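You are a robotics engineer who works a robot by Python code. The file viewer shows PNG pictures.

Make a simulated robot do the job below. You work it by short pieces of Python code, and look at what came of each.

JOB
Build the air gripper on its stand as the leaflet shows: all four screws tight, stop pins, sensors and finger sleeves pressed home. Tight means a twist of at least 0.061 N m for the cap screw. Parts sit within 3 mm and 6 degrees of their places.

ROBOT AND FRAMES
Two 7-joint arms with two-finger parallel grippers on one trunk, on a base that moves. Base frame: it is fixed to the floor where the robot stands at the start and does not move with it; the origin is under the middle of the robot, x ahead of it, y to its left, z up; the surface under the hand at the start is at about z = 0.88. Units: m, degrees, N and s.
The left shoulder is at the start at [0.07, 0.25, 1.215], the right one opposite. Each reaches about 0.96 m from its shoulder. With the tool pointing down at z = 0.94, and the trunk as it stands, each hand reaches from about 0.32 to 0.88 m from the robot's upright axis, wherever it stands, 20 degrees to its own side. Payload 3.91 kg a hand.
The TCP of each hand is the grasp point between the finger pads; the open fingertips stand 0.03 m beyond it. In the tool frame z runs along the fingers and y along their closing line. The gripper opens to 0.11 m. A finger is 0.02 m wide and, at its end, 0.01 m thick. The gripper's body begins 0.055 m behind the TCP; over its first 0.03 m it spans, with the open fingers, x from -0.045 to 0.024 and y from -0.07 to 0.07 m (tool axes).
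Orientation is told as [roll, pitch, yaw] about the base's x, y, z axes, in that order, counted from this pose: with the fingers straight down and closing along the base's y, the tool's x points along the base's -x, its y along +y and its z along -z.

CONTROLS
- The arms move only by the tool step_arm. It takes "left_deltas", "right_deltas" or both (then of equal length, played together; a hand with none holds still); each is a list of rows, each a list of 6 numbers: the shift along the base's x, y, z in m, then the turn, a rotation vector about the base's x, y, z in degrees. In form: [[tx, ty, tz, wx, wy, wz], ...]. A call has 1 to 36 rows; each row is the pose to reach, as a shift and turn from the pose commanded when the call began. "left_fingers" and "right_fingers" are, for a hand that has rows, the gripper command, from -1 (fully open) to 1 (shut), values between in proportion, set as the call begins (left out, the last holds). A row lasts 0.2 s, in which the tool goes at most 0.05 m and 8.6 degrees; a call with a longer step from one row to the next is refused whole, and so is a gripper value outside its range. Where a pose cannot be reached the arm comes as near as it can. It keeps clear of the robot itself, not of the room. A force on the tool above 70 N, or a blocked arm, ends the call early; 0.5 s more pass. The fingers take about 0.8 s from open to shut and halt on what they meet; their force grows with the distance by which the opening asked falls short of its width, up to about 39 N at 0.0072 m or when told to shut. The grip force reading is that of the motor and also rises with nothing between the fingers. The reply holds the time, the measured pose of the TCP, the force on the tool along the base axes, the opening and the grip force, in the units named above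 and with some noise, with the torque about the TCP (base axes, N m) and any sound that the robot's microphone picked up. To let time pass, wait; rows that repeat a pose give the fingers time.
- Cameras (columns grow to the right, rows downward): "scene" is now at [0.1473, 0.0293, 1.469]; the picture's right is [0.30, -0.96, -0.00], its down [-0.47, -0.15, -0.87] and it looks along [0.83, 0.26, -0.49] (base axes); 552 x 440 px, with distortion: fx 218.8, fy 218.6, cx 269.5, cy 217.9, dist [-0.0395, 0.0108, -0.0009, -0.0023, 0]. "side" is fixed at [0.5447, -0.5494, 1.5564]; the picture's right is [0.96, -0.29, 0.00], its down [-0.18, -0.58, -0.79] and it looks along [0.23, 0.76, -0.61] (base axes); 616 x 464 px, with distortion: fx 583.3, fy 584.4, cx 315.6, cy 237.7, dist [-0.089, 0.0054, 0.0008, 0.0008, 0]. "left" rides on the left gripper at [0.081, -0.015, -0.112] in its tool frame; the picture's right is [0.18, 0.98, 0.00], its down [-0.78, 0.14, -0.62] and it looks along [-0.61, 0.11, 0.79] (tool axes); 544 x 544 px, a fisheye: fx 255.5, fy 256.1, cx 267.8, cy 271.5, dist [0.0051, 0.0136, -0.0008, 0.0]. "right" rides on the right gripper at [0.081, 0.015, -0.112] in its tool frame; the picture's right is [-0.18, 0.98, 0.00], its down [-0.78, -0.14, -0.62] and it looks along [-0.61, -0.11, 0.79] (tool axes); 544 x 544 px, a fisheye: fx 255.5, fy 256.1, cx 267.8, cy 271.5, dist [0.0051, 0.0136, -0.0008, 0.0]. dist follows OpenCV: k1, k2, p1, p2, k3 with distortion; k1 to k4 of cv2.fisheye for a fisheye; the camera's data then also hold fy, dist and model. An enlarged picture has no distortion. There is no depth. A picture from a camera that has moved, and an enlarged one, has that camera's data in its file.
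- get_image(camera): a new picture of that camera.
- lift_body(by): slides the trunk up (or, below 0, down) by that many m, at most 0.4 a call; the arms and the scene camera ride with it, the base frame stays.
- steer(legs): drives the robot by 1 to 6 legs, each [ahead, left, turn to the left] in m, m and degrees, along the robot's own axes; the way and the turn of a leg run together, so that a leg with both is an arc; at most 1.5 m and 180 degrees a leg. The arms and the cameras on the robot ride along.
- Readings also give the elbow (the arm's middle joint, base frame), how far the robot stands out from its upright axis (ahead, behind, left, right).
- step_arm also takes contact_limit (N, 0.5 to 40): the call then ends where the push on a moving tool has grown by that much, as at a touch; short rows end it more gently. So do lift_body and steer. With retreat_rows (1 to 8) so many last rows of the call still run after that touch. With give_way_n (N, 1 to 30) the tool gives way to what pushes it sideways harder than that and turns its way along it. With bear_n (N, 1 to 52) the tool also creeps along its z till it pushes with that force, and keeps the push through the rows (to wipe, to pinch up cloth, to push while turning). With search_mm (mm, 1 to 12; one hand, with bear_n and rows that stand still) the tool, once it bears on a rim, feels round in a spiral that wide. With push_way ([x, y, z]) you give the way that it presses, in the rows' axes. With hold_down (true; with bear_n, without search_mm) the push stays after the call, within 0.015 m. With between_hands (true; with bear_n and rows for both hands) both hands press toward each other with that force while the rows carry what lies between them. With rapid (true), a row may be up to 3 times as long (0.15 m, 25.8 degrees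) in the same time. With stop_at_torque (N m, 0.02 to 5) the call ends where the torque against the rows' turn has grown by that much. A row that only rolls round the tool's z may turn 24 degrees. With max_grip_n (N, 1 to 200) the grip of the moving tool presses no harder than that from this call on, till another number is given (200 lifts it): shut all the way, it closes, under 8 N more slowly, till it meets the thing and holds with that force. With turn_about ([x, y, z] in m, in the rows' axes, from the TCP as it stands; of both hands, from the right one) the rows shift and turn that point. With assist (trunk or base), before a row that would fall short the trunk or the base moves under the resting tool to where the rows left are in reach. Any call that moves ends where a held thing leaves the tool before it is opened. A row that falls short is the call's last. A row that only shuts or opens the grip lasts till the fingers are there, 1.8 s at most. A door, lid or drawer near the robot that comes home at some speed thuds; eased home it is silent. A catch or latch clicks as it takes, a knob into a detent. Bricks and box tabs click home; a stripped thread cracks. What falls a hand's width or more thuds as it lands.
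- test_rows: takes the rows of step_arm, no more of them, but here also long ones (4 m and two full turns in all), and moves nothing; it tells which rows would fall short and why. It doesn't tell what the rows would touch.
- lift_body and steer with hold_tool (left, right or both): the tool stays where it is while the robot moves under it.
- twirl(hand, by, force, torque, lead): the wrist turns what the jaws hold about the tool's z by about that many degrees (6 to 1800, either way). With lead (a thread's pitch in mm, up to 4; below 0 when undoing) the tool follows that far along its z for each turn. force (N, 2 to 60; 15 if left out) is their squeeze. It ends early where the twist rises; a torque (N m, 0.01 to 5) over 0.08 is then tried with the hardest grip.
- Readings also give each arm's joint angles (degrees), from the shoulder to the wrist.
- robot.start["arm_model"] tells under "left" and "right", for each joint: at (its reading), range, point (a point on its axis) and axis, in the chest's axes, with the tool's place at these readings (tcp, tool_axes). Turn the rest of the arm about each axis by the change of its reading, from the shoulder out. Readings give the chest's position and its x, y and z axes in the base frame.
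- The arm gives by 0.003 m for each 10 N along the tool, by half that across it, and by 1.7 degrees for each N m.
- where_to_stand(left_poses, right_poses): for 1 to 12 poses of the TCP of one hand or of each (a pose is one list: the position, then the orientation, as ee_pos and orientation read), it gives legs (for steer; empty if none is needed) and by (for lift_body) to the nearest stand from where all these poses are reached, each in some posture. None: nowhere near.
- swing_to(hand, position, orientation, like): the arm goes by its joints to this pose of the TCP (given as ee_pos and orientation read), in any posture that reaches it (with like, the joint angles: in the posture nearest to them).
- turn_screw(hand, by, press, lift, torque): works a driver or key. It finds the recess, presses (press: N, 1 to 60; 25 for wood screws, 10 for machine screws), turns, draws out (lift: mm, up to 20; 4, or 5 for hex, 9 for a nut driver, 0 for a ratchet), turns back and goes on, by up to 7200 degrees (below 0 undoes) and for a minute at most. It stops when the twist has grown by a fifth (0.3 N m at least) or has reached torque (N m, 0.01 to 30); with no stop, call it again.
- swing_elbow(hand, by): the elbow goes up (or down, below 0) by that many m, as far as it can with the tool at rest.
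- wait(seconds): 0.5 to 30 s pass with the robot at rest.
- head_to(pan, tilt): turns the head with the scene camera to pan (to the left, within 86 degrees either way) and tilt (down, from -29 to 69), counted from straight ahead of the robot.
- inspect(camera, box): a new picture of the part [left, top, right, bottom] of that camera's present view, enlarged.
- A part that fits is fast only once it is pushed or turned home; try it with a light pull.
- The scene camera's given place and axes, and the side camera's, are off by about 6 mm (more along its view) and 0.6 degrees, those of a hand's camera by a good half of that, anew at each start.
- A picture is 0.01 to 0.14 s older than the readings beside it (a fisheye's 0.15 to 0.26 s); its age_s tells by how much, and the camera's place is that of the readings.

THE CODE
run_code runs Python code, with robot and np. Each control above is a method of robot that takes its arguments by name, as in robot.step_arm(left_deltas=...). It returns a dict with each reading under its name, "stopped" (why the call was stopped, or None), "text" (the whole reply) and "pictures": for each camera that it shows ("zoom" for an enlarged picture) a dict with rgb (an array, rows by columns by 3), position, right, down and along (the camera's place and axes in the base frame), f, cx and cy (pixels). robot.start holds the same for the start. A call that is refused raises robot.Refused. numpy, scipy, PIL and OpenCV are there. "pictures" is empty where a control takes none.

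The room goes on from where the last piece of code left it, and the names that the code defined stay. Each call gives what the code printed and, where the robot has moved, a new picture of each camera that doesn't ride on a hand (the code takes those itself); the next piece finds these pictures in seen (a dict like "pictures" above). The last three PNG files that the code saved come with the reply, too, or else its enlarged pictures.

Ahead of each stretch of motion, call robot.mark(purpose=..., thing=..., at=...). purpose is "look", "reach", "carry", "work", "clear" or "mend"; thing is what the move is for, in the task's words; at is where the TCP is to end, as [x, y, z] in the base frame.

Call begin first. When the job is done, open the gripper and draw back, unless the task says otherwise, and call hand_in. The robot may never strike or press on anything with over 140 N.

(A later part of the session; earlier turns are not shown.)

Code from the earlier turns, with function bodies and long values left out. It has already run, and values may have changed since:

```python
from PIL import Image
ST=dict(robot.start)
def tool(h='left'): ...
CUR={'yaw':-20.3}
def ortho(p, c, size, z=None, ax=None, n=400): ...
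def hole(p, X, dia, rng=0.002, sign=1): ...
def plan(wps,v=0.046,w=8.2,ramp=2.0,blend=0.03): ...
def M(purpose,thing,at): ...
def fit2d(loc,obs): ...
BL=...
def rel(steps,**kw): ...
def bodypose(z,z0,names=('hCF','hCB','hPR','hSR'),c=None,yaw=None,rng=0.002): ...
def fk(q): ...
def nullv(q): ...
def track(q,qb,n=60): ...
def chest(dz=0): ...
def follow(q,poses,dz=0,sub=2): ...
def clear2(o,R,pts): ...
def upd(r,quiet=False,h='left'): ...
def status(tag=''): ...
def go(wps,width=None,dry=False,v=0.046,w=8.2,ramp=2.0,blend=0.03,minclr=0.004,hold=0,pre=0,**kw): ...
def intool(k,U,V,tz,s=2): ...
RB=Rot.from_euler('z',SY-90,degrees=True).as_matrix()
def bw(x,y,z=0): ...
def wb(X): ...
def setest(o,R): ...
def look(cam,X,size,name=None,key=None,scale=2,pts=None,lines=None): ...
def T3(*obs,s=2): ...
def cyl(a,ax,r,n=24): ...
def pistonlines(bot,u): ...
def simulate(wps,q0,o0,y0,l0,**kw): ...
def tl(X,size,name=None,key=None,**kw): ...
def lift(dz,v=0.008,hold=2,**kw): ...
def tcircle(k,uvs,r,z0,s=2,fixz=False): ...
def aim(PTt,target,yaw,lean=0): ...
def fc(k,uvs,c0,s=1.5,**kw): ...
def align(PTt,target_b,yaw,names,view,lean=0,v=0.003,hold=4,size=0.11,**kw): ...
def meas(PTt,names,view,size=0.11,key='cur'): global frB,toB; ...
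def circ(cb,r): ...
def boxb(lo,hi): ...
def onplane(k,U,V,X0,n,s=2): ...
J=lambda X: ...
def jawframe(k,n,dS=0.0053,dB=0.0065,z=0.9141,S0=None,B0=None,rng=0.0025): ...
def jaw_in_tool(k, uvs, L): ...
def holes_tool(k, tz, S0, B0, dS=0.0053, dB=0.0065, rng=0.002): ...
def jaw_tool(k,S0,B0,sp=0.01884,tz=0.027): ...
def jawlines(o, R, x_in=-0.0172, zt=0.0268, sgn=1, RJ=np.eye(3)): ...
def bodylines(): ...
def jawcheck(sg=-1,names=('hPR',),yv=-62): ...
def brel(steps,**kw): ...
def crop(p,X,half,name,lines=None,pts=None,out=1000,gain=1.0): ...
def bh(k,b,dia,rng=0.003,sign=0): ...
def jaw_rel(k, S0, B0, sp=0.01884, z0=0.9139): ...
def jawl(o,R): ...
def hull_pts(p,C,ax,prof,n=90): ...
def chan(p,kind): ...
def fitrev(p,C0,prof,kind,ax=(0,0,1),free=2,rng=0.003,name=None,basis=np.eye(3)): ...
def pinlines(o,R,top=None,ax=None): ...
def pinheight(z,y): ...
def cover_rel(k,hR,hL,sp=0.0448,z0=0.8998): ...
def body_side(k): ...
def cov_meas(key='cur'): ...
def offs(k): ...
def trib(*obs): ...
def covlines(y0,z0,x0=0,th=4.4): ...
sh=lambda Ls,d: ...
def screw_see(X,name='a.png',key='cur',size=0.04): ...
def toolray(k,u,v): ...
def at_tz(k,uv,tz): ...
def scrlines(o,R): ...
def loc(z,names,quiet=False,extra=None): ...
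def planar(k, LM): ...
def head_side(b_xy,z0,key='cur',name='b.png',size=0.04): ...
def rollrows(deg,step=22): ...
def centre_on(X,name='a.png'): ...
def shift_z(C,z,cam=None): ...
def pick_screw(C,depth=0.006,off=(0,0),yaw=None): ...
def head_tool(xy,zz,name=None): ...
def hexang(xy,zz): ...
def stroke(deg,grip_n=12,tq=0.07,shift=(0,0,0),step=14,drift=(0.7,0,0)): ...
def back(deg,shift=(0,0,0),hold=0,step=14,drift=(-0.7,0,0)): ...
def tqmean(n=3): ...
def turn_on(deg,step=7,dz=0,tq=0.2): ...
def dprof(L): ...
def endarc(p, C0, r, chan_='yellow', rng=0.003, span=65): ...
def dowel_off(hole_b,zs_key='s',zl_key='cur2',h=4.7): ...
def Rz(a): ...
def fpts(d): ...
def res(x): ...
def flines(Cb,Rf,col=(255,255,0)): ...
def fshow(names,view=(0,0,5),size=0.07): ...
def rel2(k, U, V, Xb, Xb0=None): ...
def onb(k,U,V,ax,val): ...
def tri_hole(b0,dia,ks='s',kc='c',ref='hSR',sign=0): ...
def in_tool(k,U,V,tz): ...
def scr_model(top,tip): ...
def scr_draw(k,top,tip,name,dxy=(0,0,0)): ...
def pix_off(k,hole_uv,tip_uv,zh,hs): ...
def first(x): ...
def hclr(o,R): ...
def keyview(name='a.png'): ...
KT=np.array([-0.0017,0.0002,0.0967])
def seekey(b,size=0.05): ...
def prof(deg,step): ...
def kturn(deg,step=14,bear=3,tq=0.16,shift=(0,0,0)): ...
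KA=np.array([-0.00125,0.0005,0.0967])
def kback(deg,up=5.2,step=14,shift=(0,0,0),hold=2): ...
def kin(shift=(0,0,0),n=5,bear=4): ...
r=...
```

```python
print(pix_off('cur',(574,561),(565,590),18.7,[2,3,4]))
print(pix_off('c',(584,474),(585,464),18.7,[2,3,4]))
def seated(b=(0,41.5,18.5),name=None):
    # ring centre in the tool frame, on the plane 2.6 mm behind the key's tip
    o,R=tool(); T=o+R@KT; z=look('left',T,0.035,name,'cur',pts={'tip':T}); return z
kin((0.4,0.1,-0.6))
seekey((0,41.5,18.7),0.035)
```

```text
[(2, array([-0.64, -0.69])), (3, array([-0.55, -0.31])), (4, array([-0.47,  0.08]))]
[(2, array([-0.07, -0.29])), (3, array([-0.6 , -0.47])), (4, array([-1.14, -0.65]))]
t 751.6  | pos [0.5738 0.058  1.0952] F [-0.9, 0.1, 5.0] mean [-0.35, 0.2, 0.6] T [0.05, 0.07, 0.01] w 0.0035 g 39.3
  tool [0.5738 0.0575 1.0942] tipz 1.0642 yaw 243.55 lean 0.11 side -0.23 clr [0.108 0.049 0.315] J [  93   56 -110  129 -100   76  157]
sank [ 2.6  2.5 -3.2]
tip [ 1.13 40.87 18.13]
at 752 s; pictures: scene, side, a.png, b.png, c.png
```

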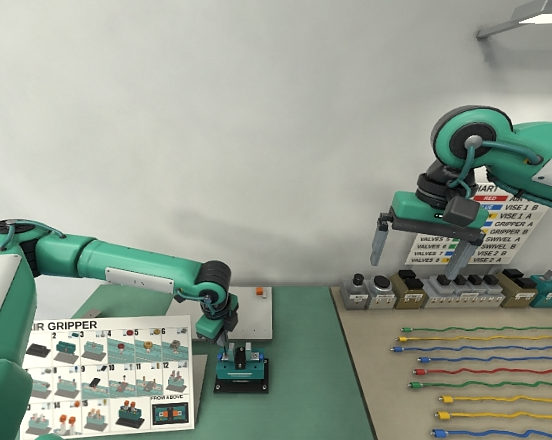

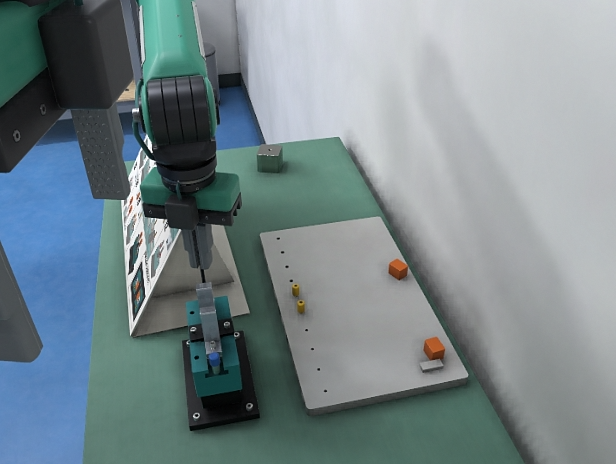

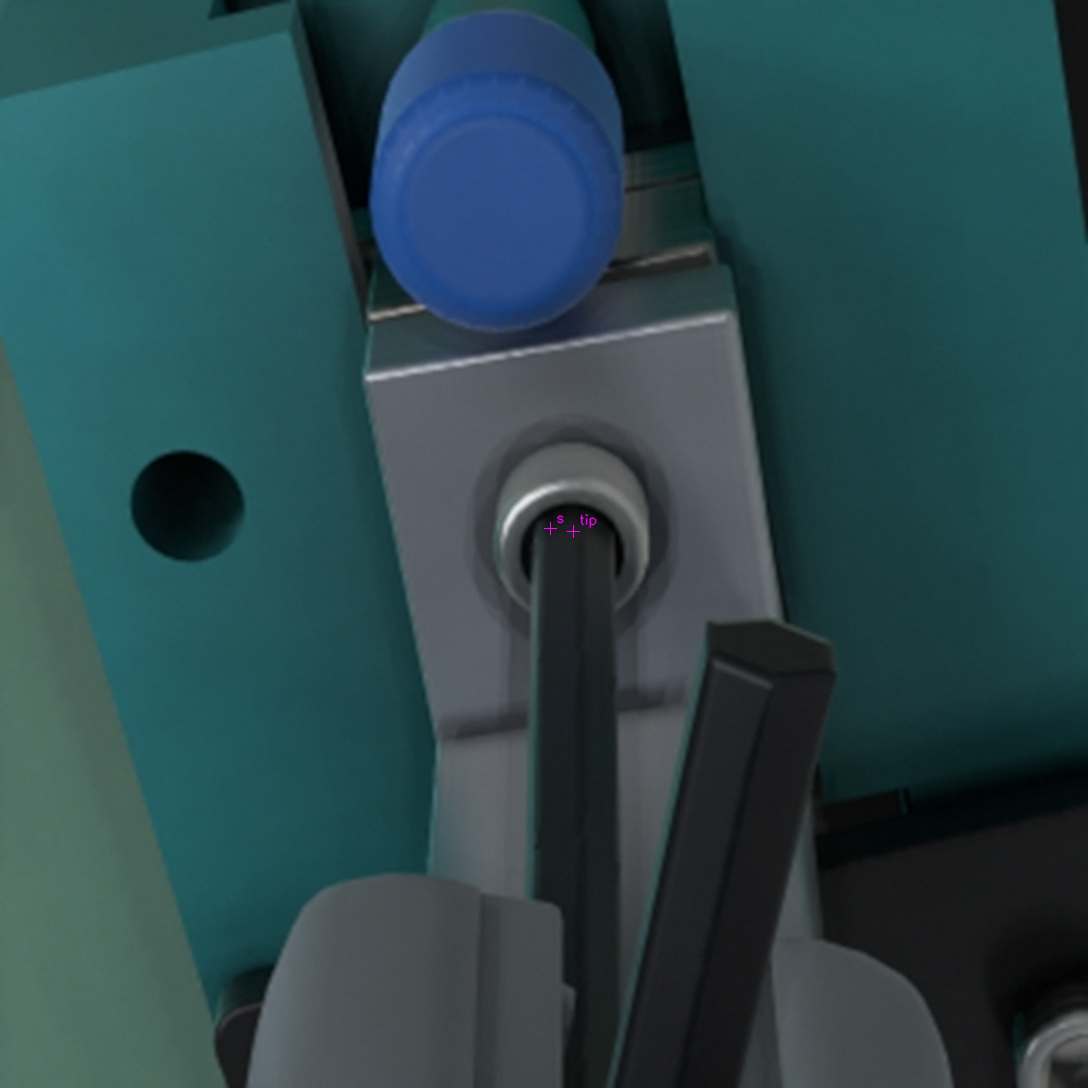

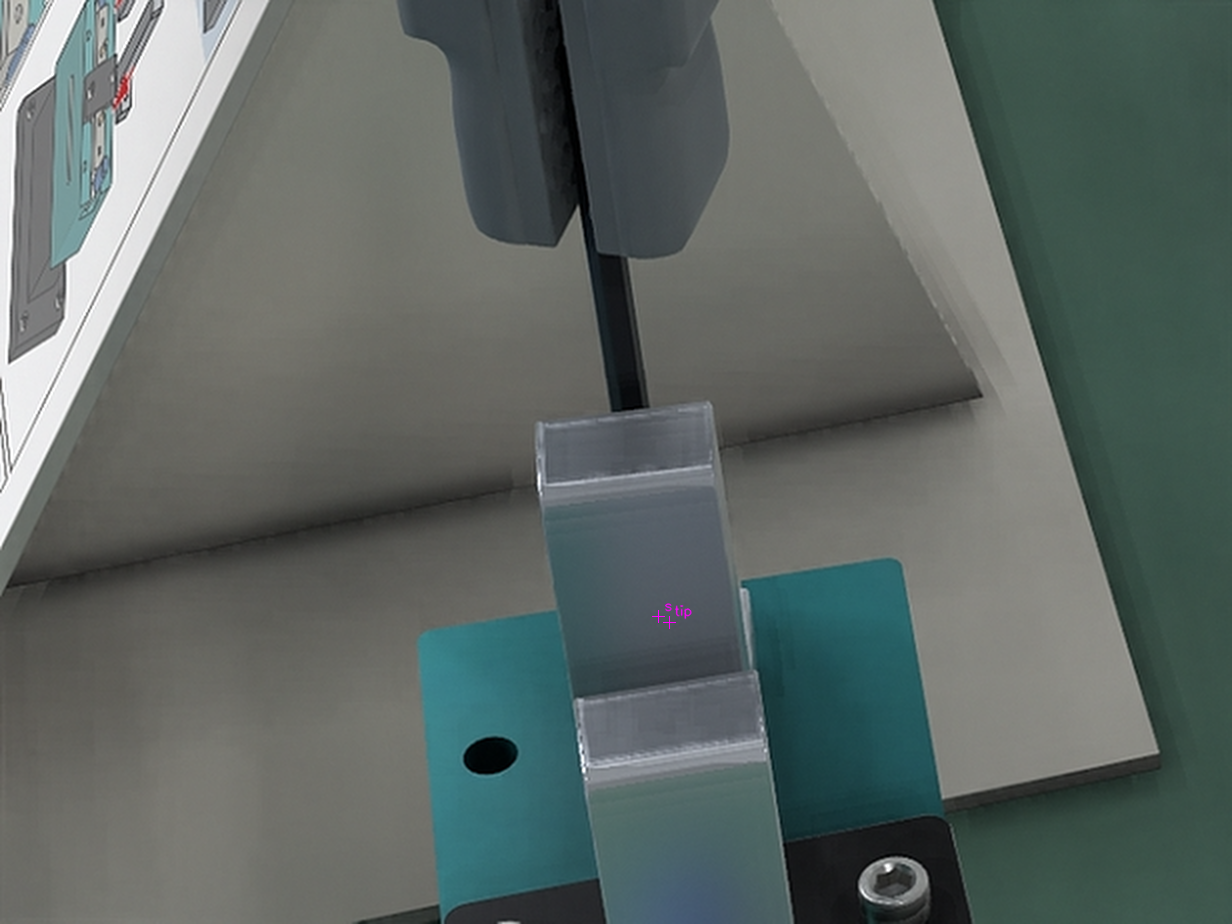

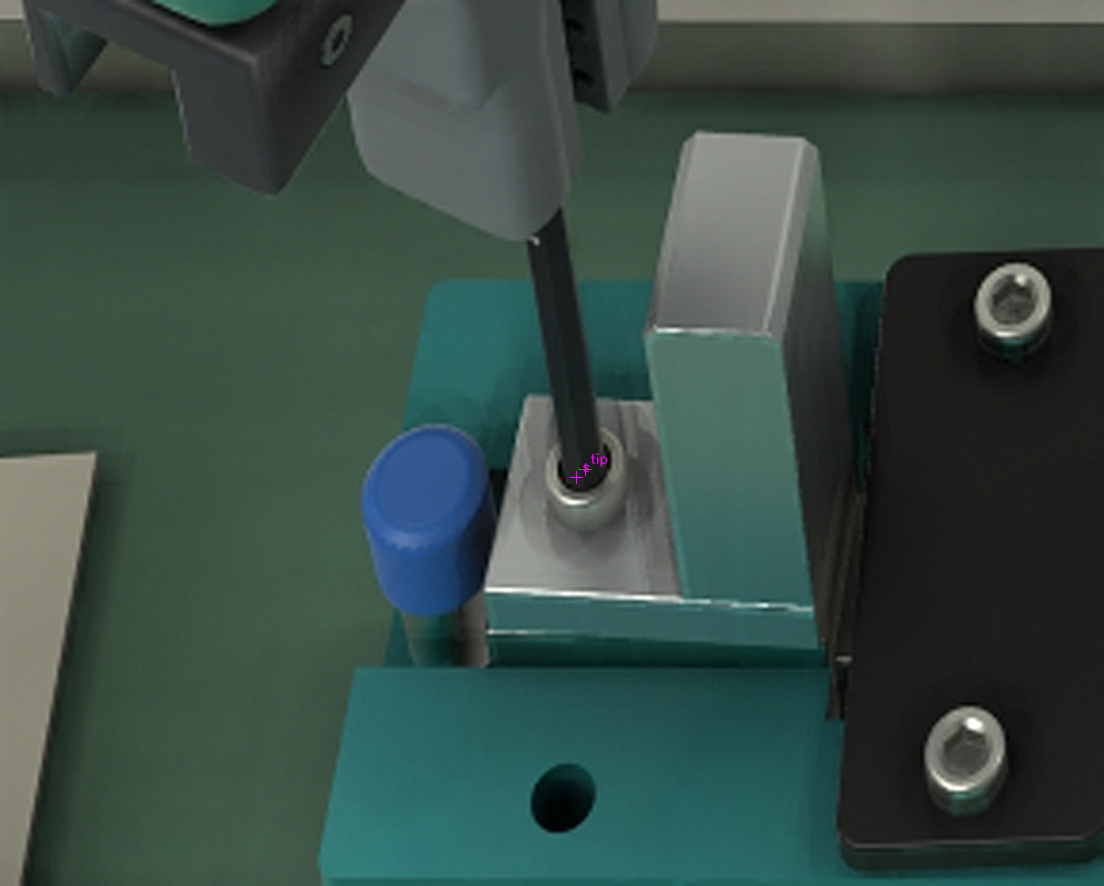

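```python
r=kturn(303,shift=(-0.7,0.0,0),tq=0.14)
look('scene',bw(0,42,28),0.08,'d.png','c0')
if not r.get('stopped') and abs(ST['left_torque'][1])<0.3 and ST['left_torque'][2]<0.06:
    r=kback(303,shift=(0.1,-0.2,0))
seekey((0,41.5,18.1),0.035)
```

```text
t 756.7  | pos [0.5699 0.057  1.0922] F [-0.1, -0.3, 2.9] mean None T [0.02, -0.01, 0.03] w 0.0035 g 38.4
  tool [0.5702 0.0564 1.0933] tipz 1.0633 yaw -59.49 lean -0.21 side -0.20 clr [0.109 0.028 0.32 ] J [  94   56 -111  129 -100   75 -146]
t 762.1  | pos [0.5711 0.0565 1.0982] F [0.0, 0.9, -1.0] mean [0.32, -0.21, -0.12] T [0.02, 0.0, 0.02] w 0.0035 g 38.9
  tool [0.5727 0.0563 1.0971] tipz 1.0671 yaw 243.38 lean 0.10 side -0.15 clr [0.106 0.05  0.316] J [  82   58  -97  129 -102   82  156]
tip [ 0.17 39.59 21.03]
at 762 s; pictures: scene, side, a.png, b.png, c.png
```

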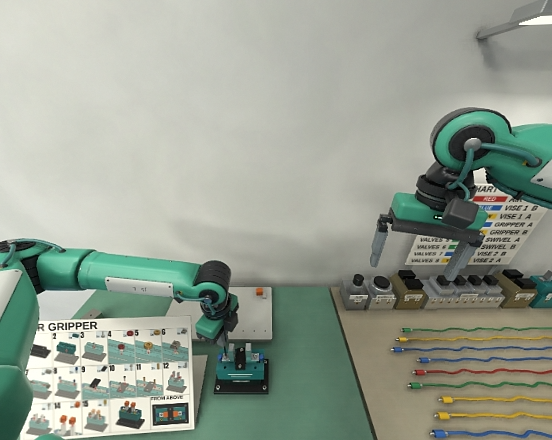

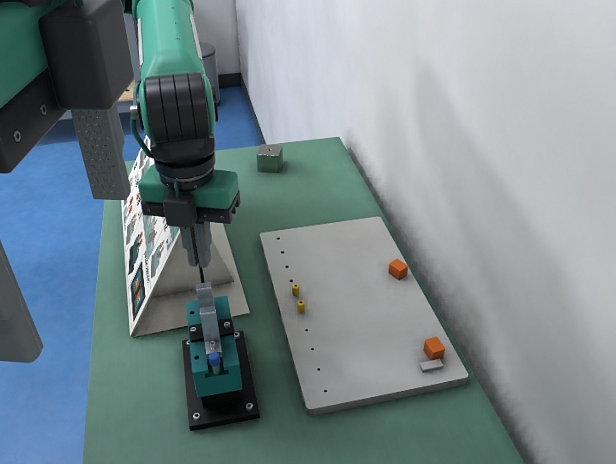

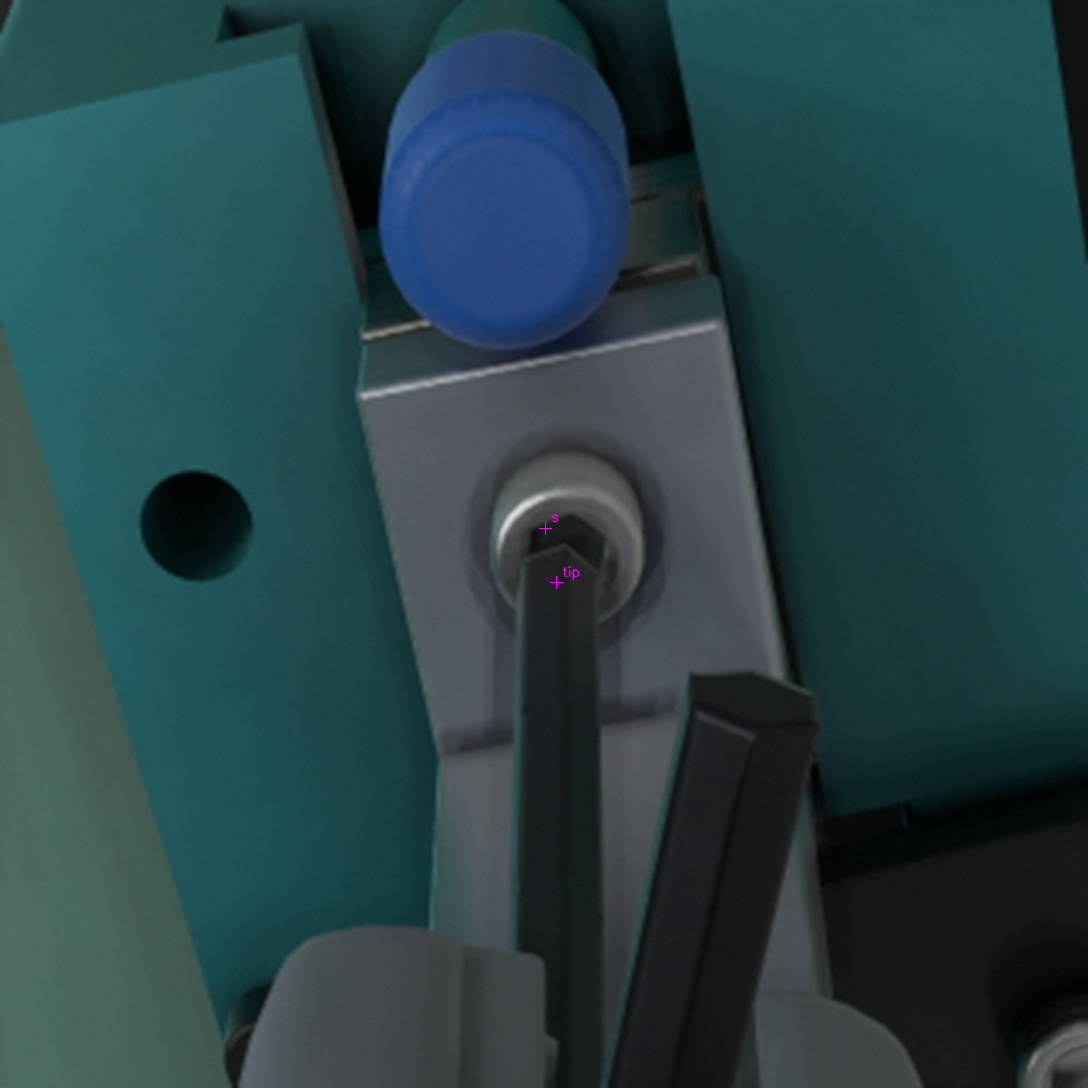

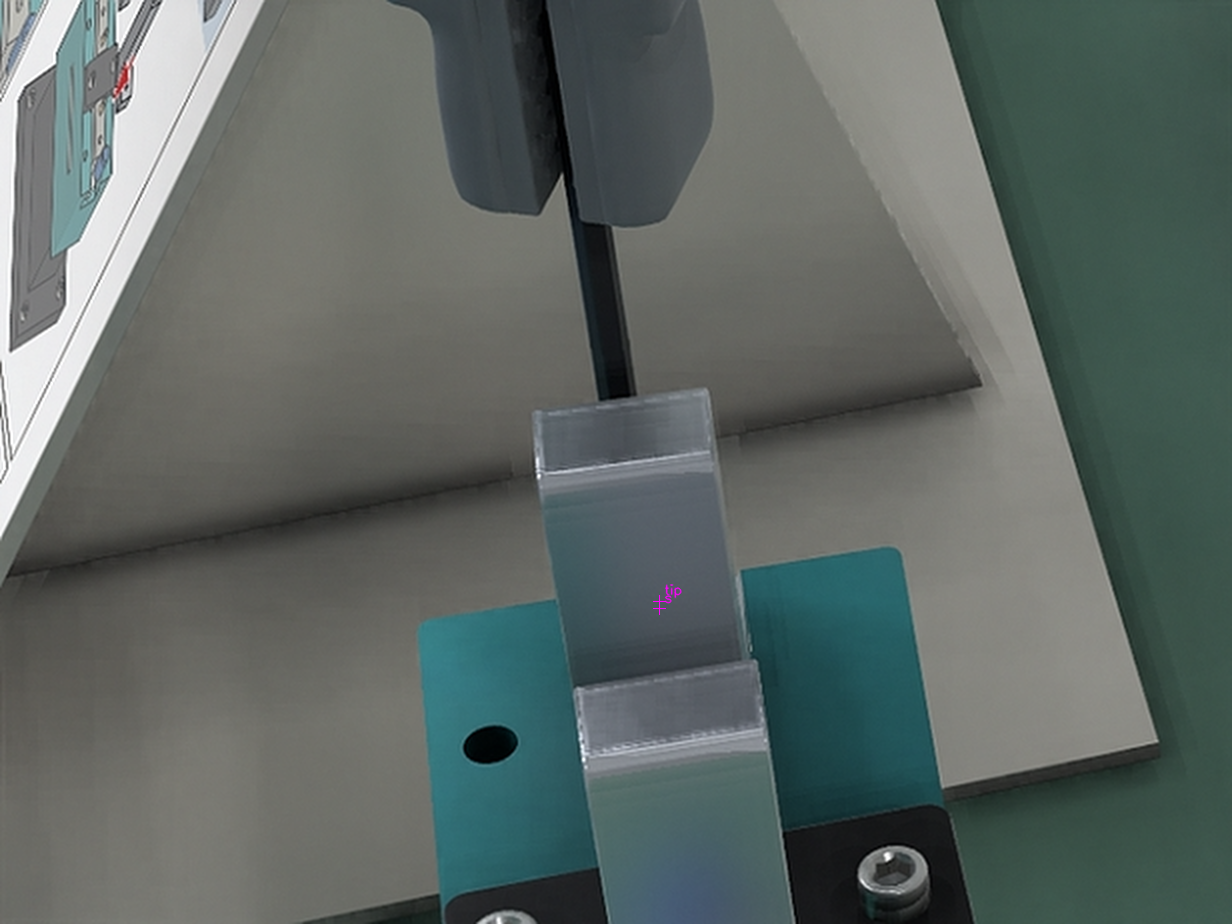

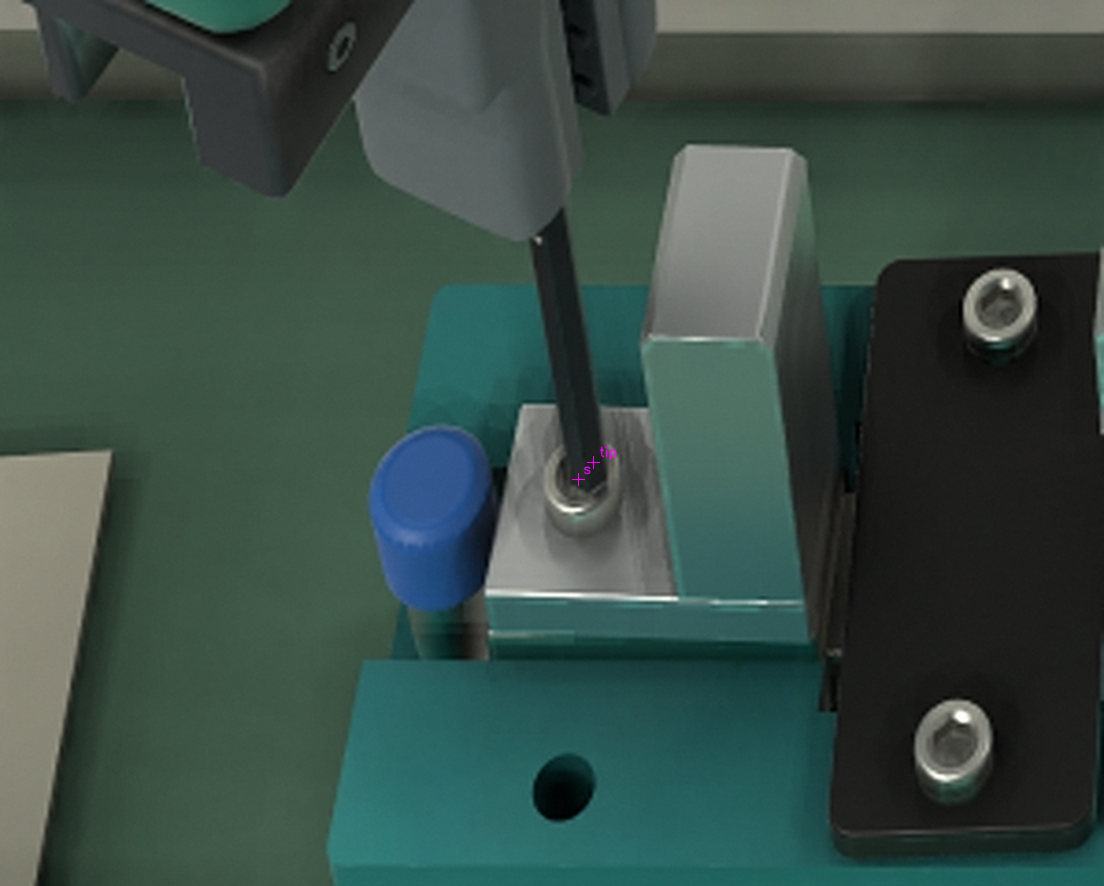

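```python
print(pix_off('cur',(568,558),(556,582),18.0,[2,3,4]))
print(pix_off('c',(582,483),(587,475),18.0,[2,3,4]))
kin((0.5,0.3,-0.6))
seekey((0,41.5,18.0),0.035)
```

```text
[(2, array([-0.74, -0.38])), (3, array([-0.65,  0.01])), (4, array([-0.56,  0.4 ]))]
[(2, array([-0.24, -0.76])), (3, array([-0.77, -0.94])), (4, array([-1.3 , -1.12]))]
t 763.8  | pos [0.5703 0.0584 1.094 ] F [0.0, 0.5, 3.0] mean [0.01, 0.55, 0.72] T [0.03, -0.05, 0.01] w 0.0035 g 39.3
  tool [0.5728 0.0581 1.0939] tipz 1.0639 yaw 243.35 lean 0.12 side -0.04 clr [0.103 0.048 0.316] J [  82   58  -97  129 -103   82  156]
sank [-0.8  1.9 -4.2]
tip [ 0.33 41.27 17.78]
at 764 s; pictures: scene, side, a.png, b.png, c.png
```

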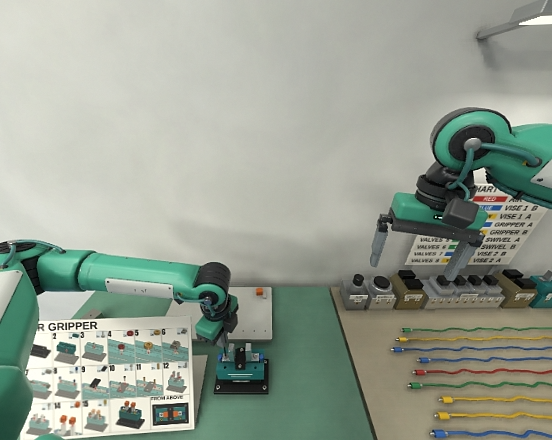

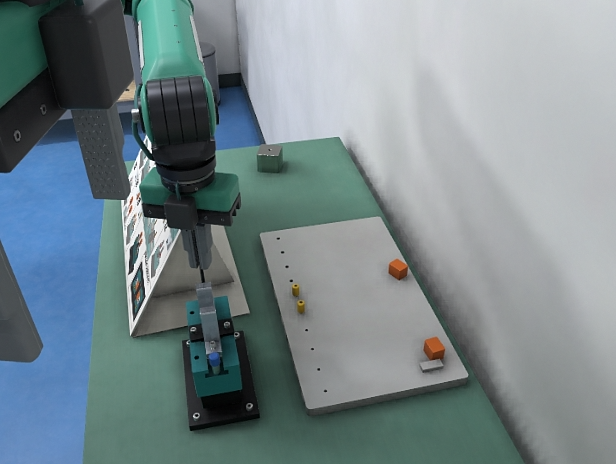

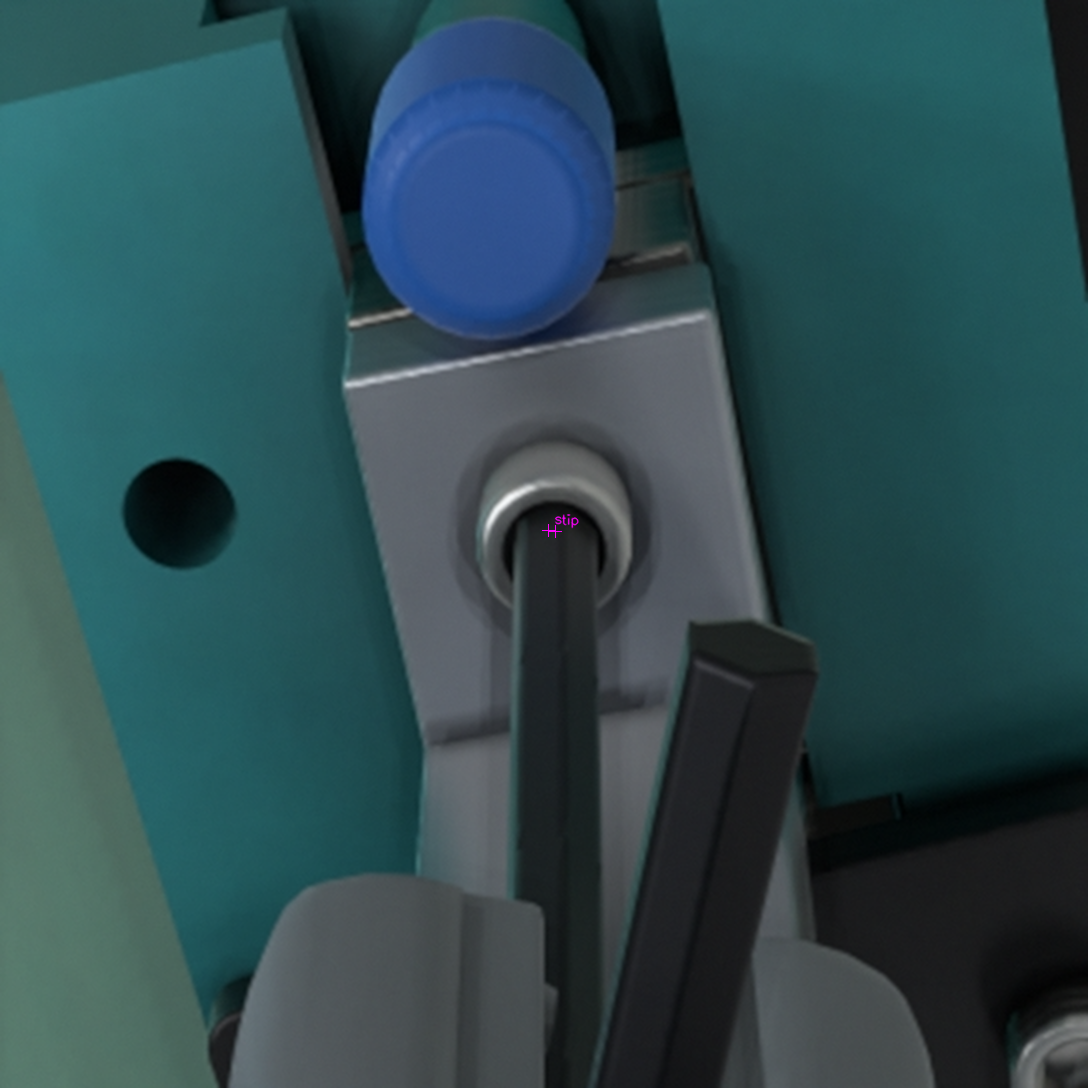

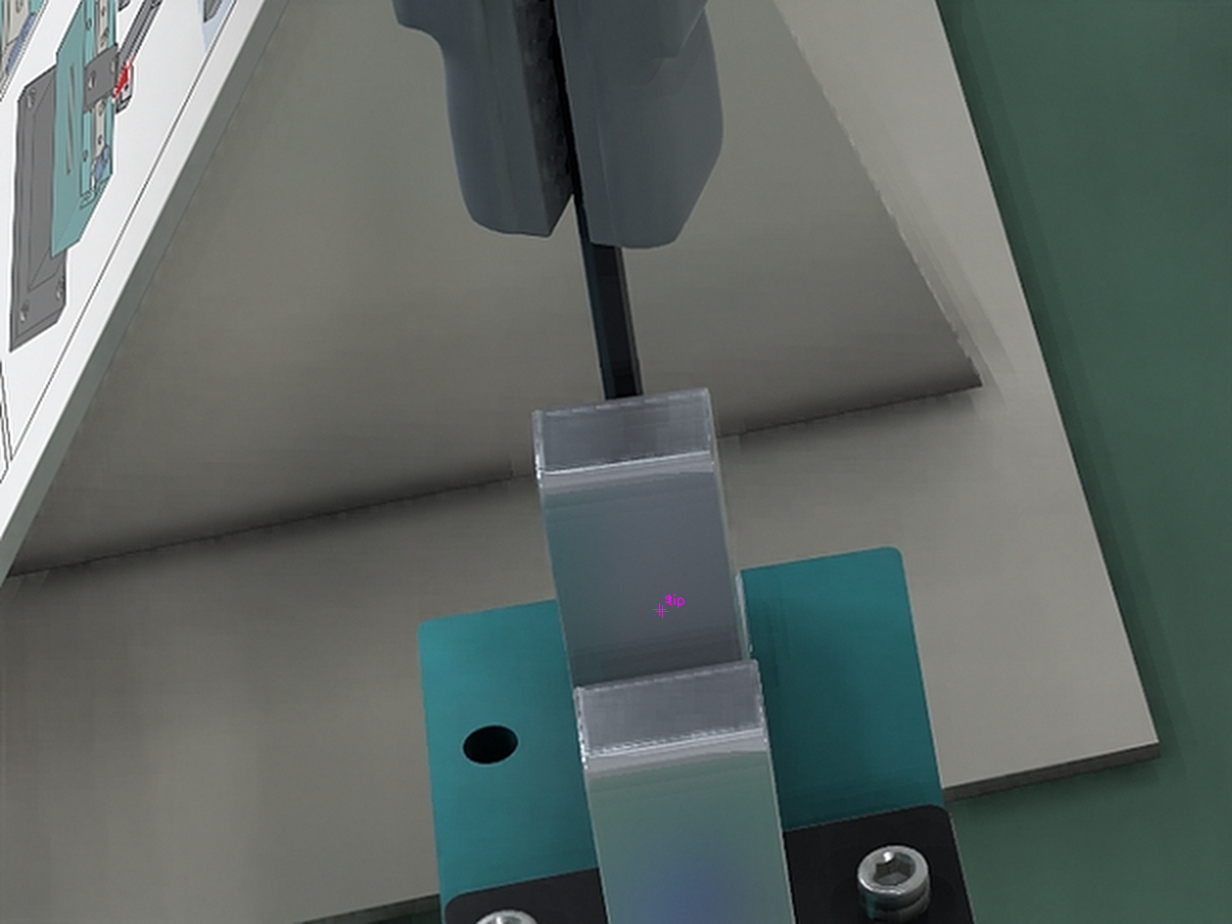

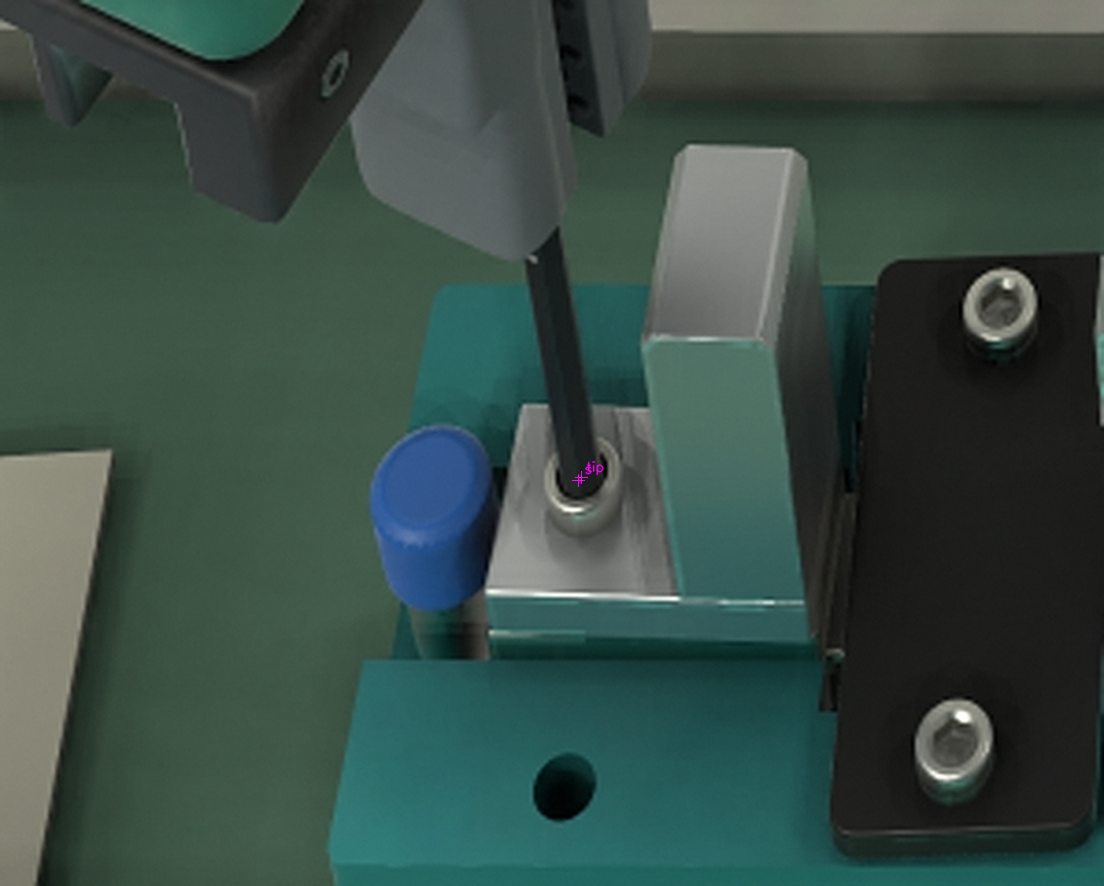

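```python
r=kturn(290,step=8.5,shift=(0.2,0.0,0),tq=0.12,bear=4)
print(r['text'][-300:])
seekey((0,41.5,17.7),0.035)
```

```text
t 772.8 STOP stopped in row 36 (left hand): the torque grew by the amount asked; the commanded pose is now the measured one | pos [0.5708 0.0571 1.0937] F [-0.1, 0.1, -0.3] mean None T [0.01, 0.0, 0.03] w 0.0035 g 38.8
  tool [0.5712 0.056  1.0923] tipz 1.0623 yaw -45.08 lean -0.21 side -0.06 clr [0.104 0.017 0.325] J [  86   57 -102  129 -102   79 -132]
 [0.532, 0.29, 0.649, 0.545]
chest position: [0.0896, -0.0181, 1.3789]
chest axes: [[0.938, -0.3465, -0.0036], [0.3465, 0.938, -0.0004], [0.0035, -0.0009, 1.0]]
head pan, tilt: [17.2, 29.3]
stopped in row 36 (left hand): the torque grew by the amount asked; the commanded pose is now the measured one
tip [ 0.57 40.05 16.2 ]
at 773 s; pictures: scene, side, a.png, b.png, c.png
```

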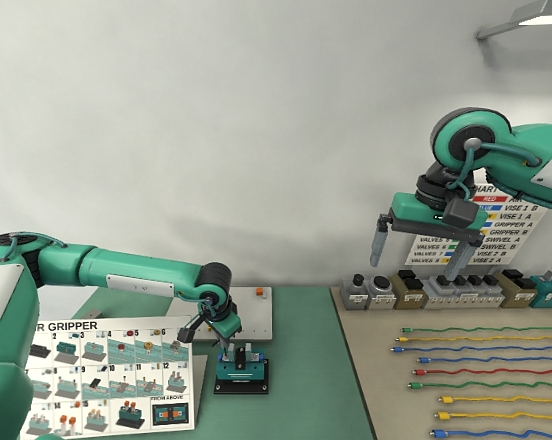

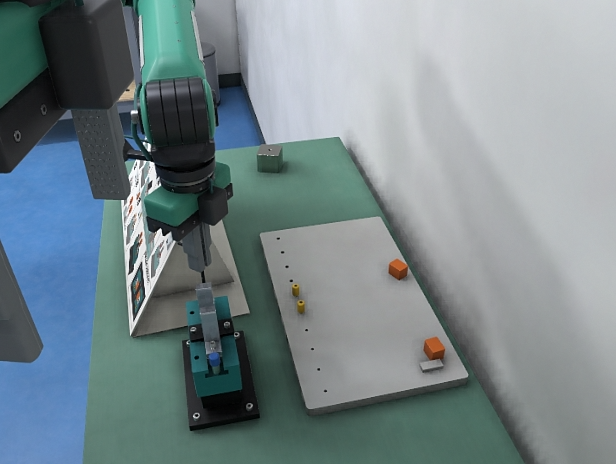

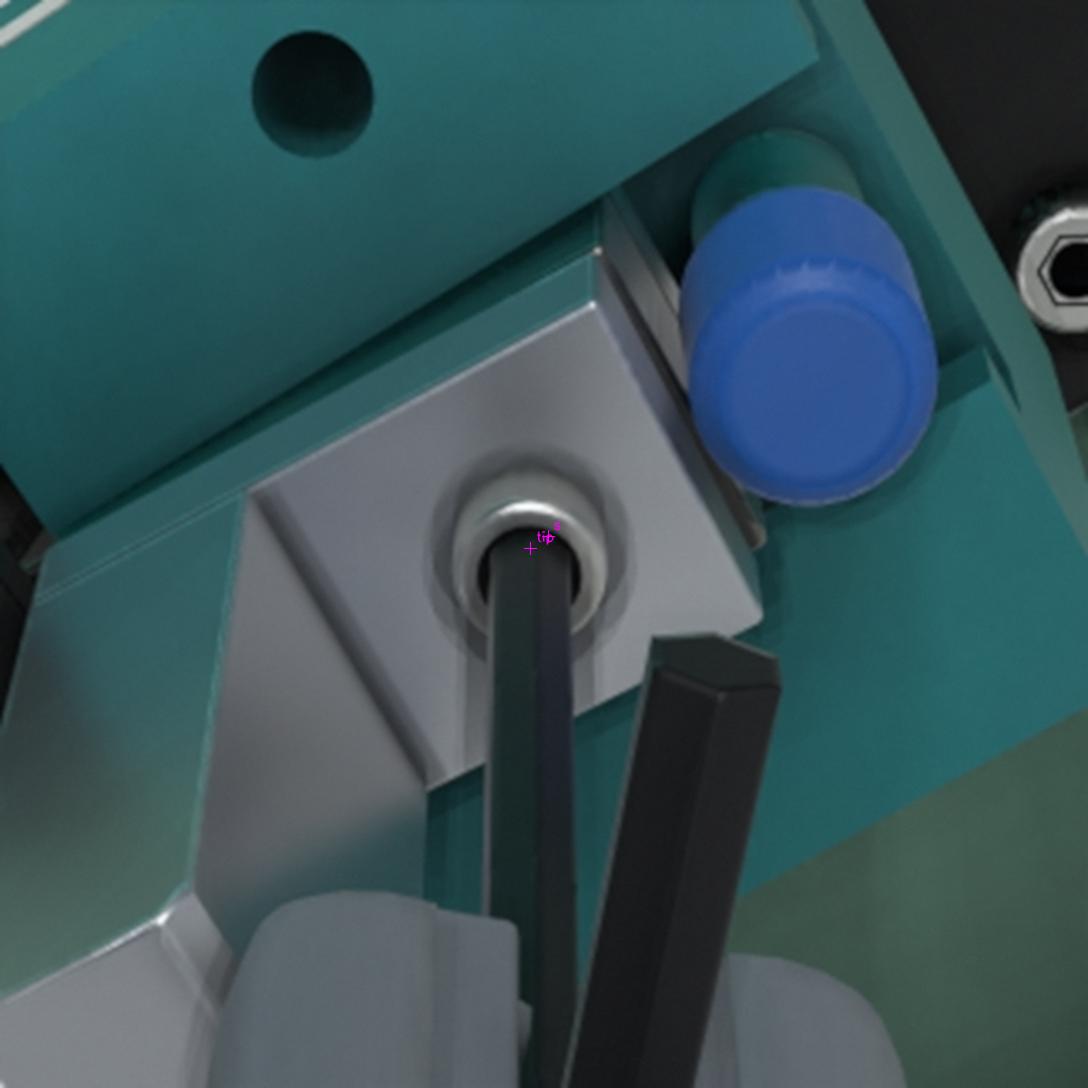

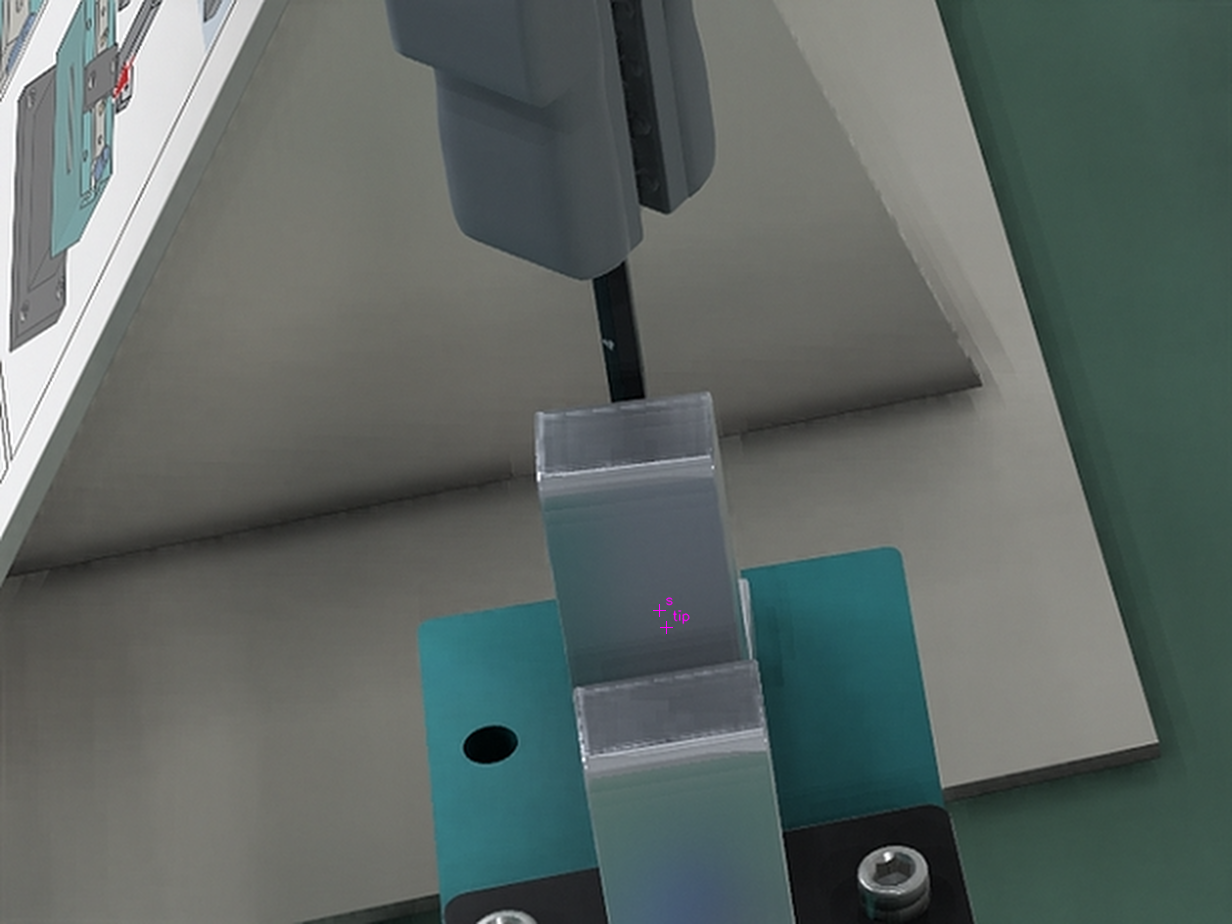

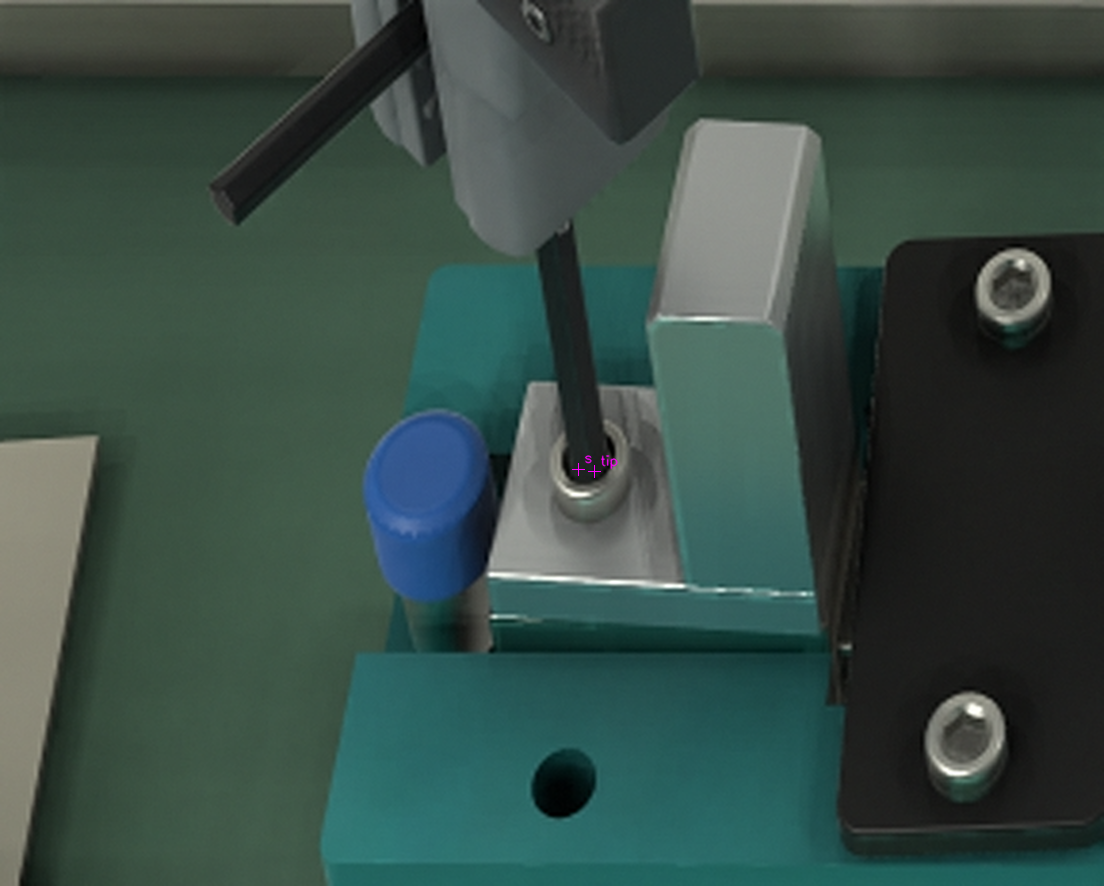

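```python
def kcheck(deg,n=5,bear=4,tq=0.25):
    o,R=tool(); rows=[[0,0,0,0,0,-deg*(i+1)/n] for i in range(n)]
    y0=CUR['yaw']; r=upd(robot.step_arm(left_deltas=rows,turn_about=list(map(float,R@KA)),bear_n=bear,stop_at_torque=tq)); CUR['yaw']=y0-deg; status(); return r
r=kcheck(6,4)
```

```text
t 774.0  | pos [0.5712 0.0571 1.0937] F [0.0, 0.0, 2.4] mean None T [0.04, 0.02, 0.12] w 0.0035 g 39.5
  tool [0.5721 0.0559 1.093 ] tipz 1.0630 yaw -51.00 lean -0.43 side -0.16 clr [0.105 0.021 0.321] J [  86   57 -102  129 -101   79 -138]
at 774 s; pictures: scene, side
```

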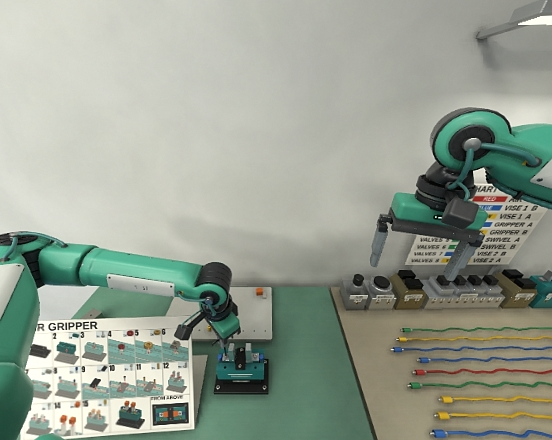

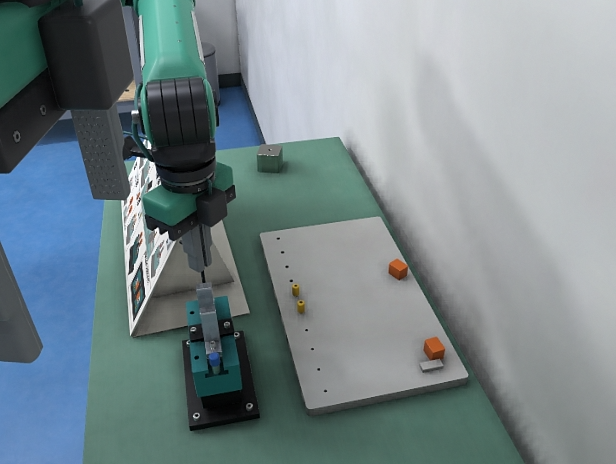

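```python
BL['sL']=np.array([0.3,41.5,17.6])*1e-3
rows=[]
for n in ('sF','sR','sB'):
    b=BL[n]*1e3; ims=[]
    for cam in ('side','scene','left'):
        z=look(cam,bw(*b),0.03,None,'t')
        if z is None: ims.append(np.zeros((340,340,3))); continue
        C,d,s=hole(z,bw(*b),0.0054,0.003,sign=1); print(n,cam,wb(C).round(2),round(d*1e3,2),round(s,1))
        im,XX,g=ortho(z,C,0.0095,ax=[list(RB[:,0]),list(-RB[:,1])],n=340); ims.append(255*(im/255.)**0.75)
    rows.append(np.hstack(ims))
Image.fromarray(np.vstack(rows).astype('uint8')).save('a.png')
```

```text
sF side [-22.56  -0.2    9.8 ] 5.34 10.1
sF scene [-22.49  -1.16   9.8 ] 5.23 10.1
sF left [-22.54  -1.38   9.8 ] 5.33 9.0
sR side [ -0.14 -41.78  20.7 ] 5.51 9.2
sR scene [  0.79 -42.62  20.7 ] 4.68 10.7
sR left [ -1.73 -43.76  20.7 ] 5.45 4.0
sB side [22.81 -0.23  9.8 ] 5.4 8.3
sB scene [23.45 -1.29  9.8 ] 5.54 9.9
sB left [25.95 -3.19  9.8 ] 4.02 2.9
at 774 s; pictures: a.png
```

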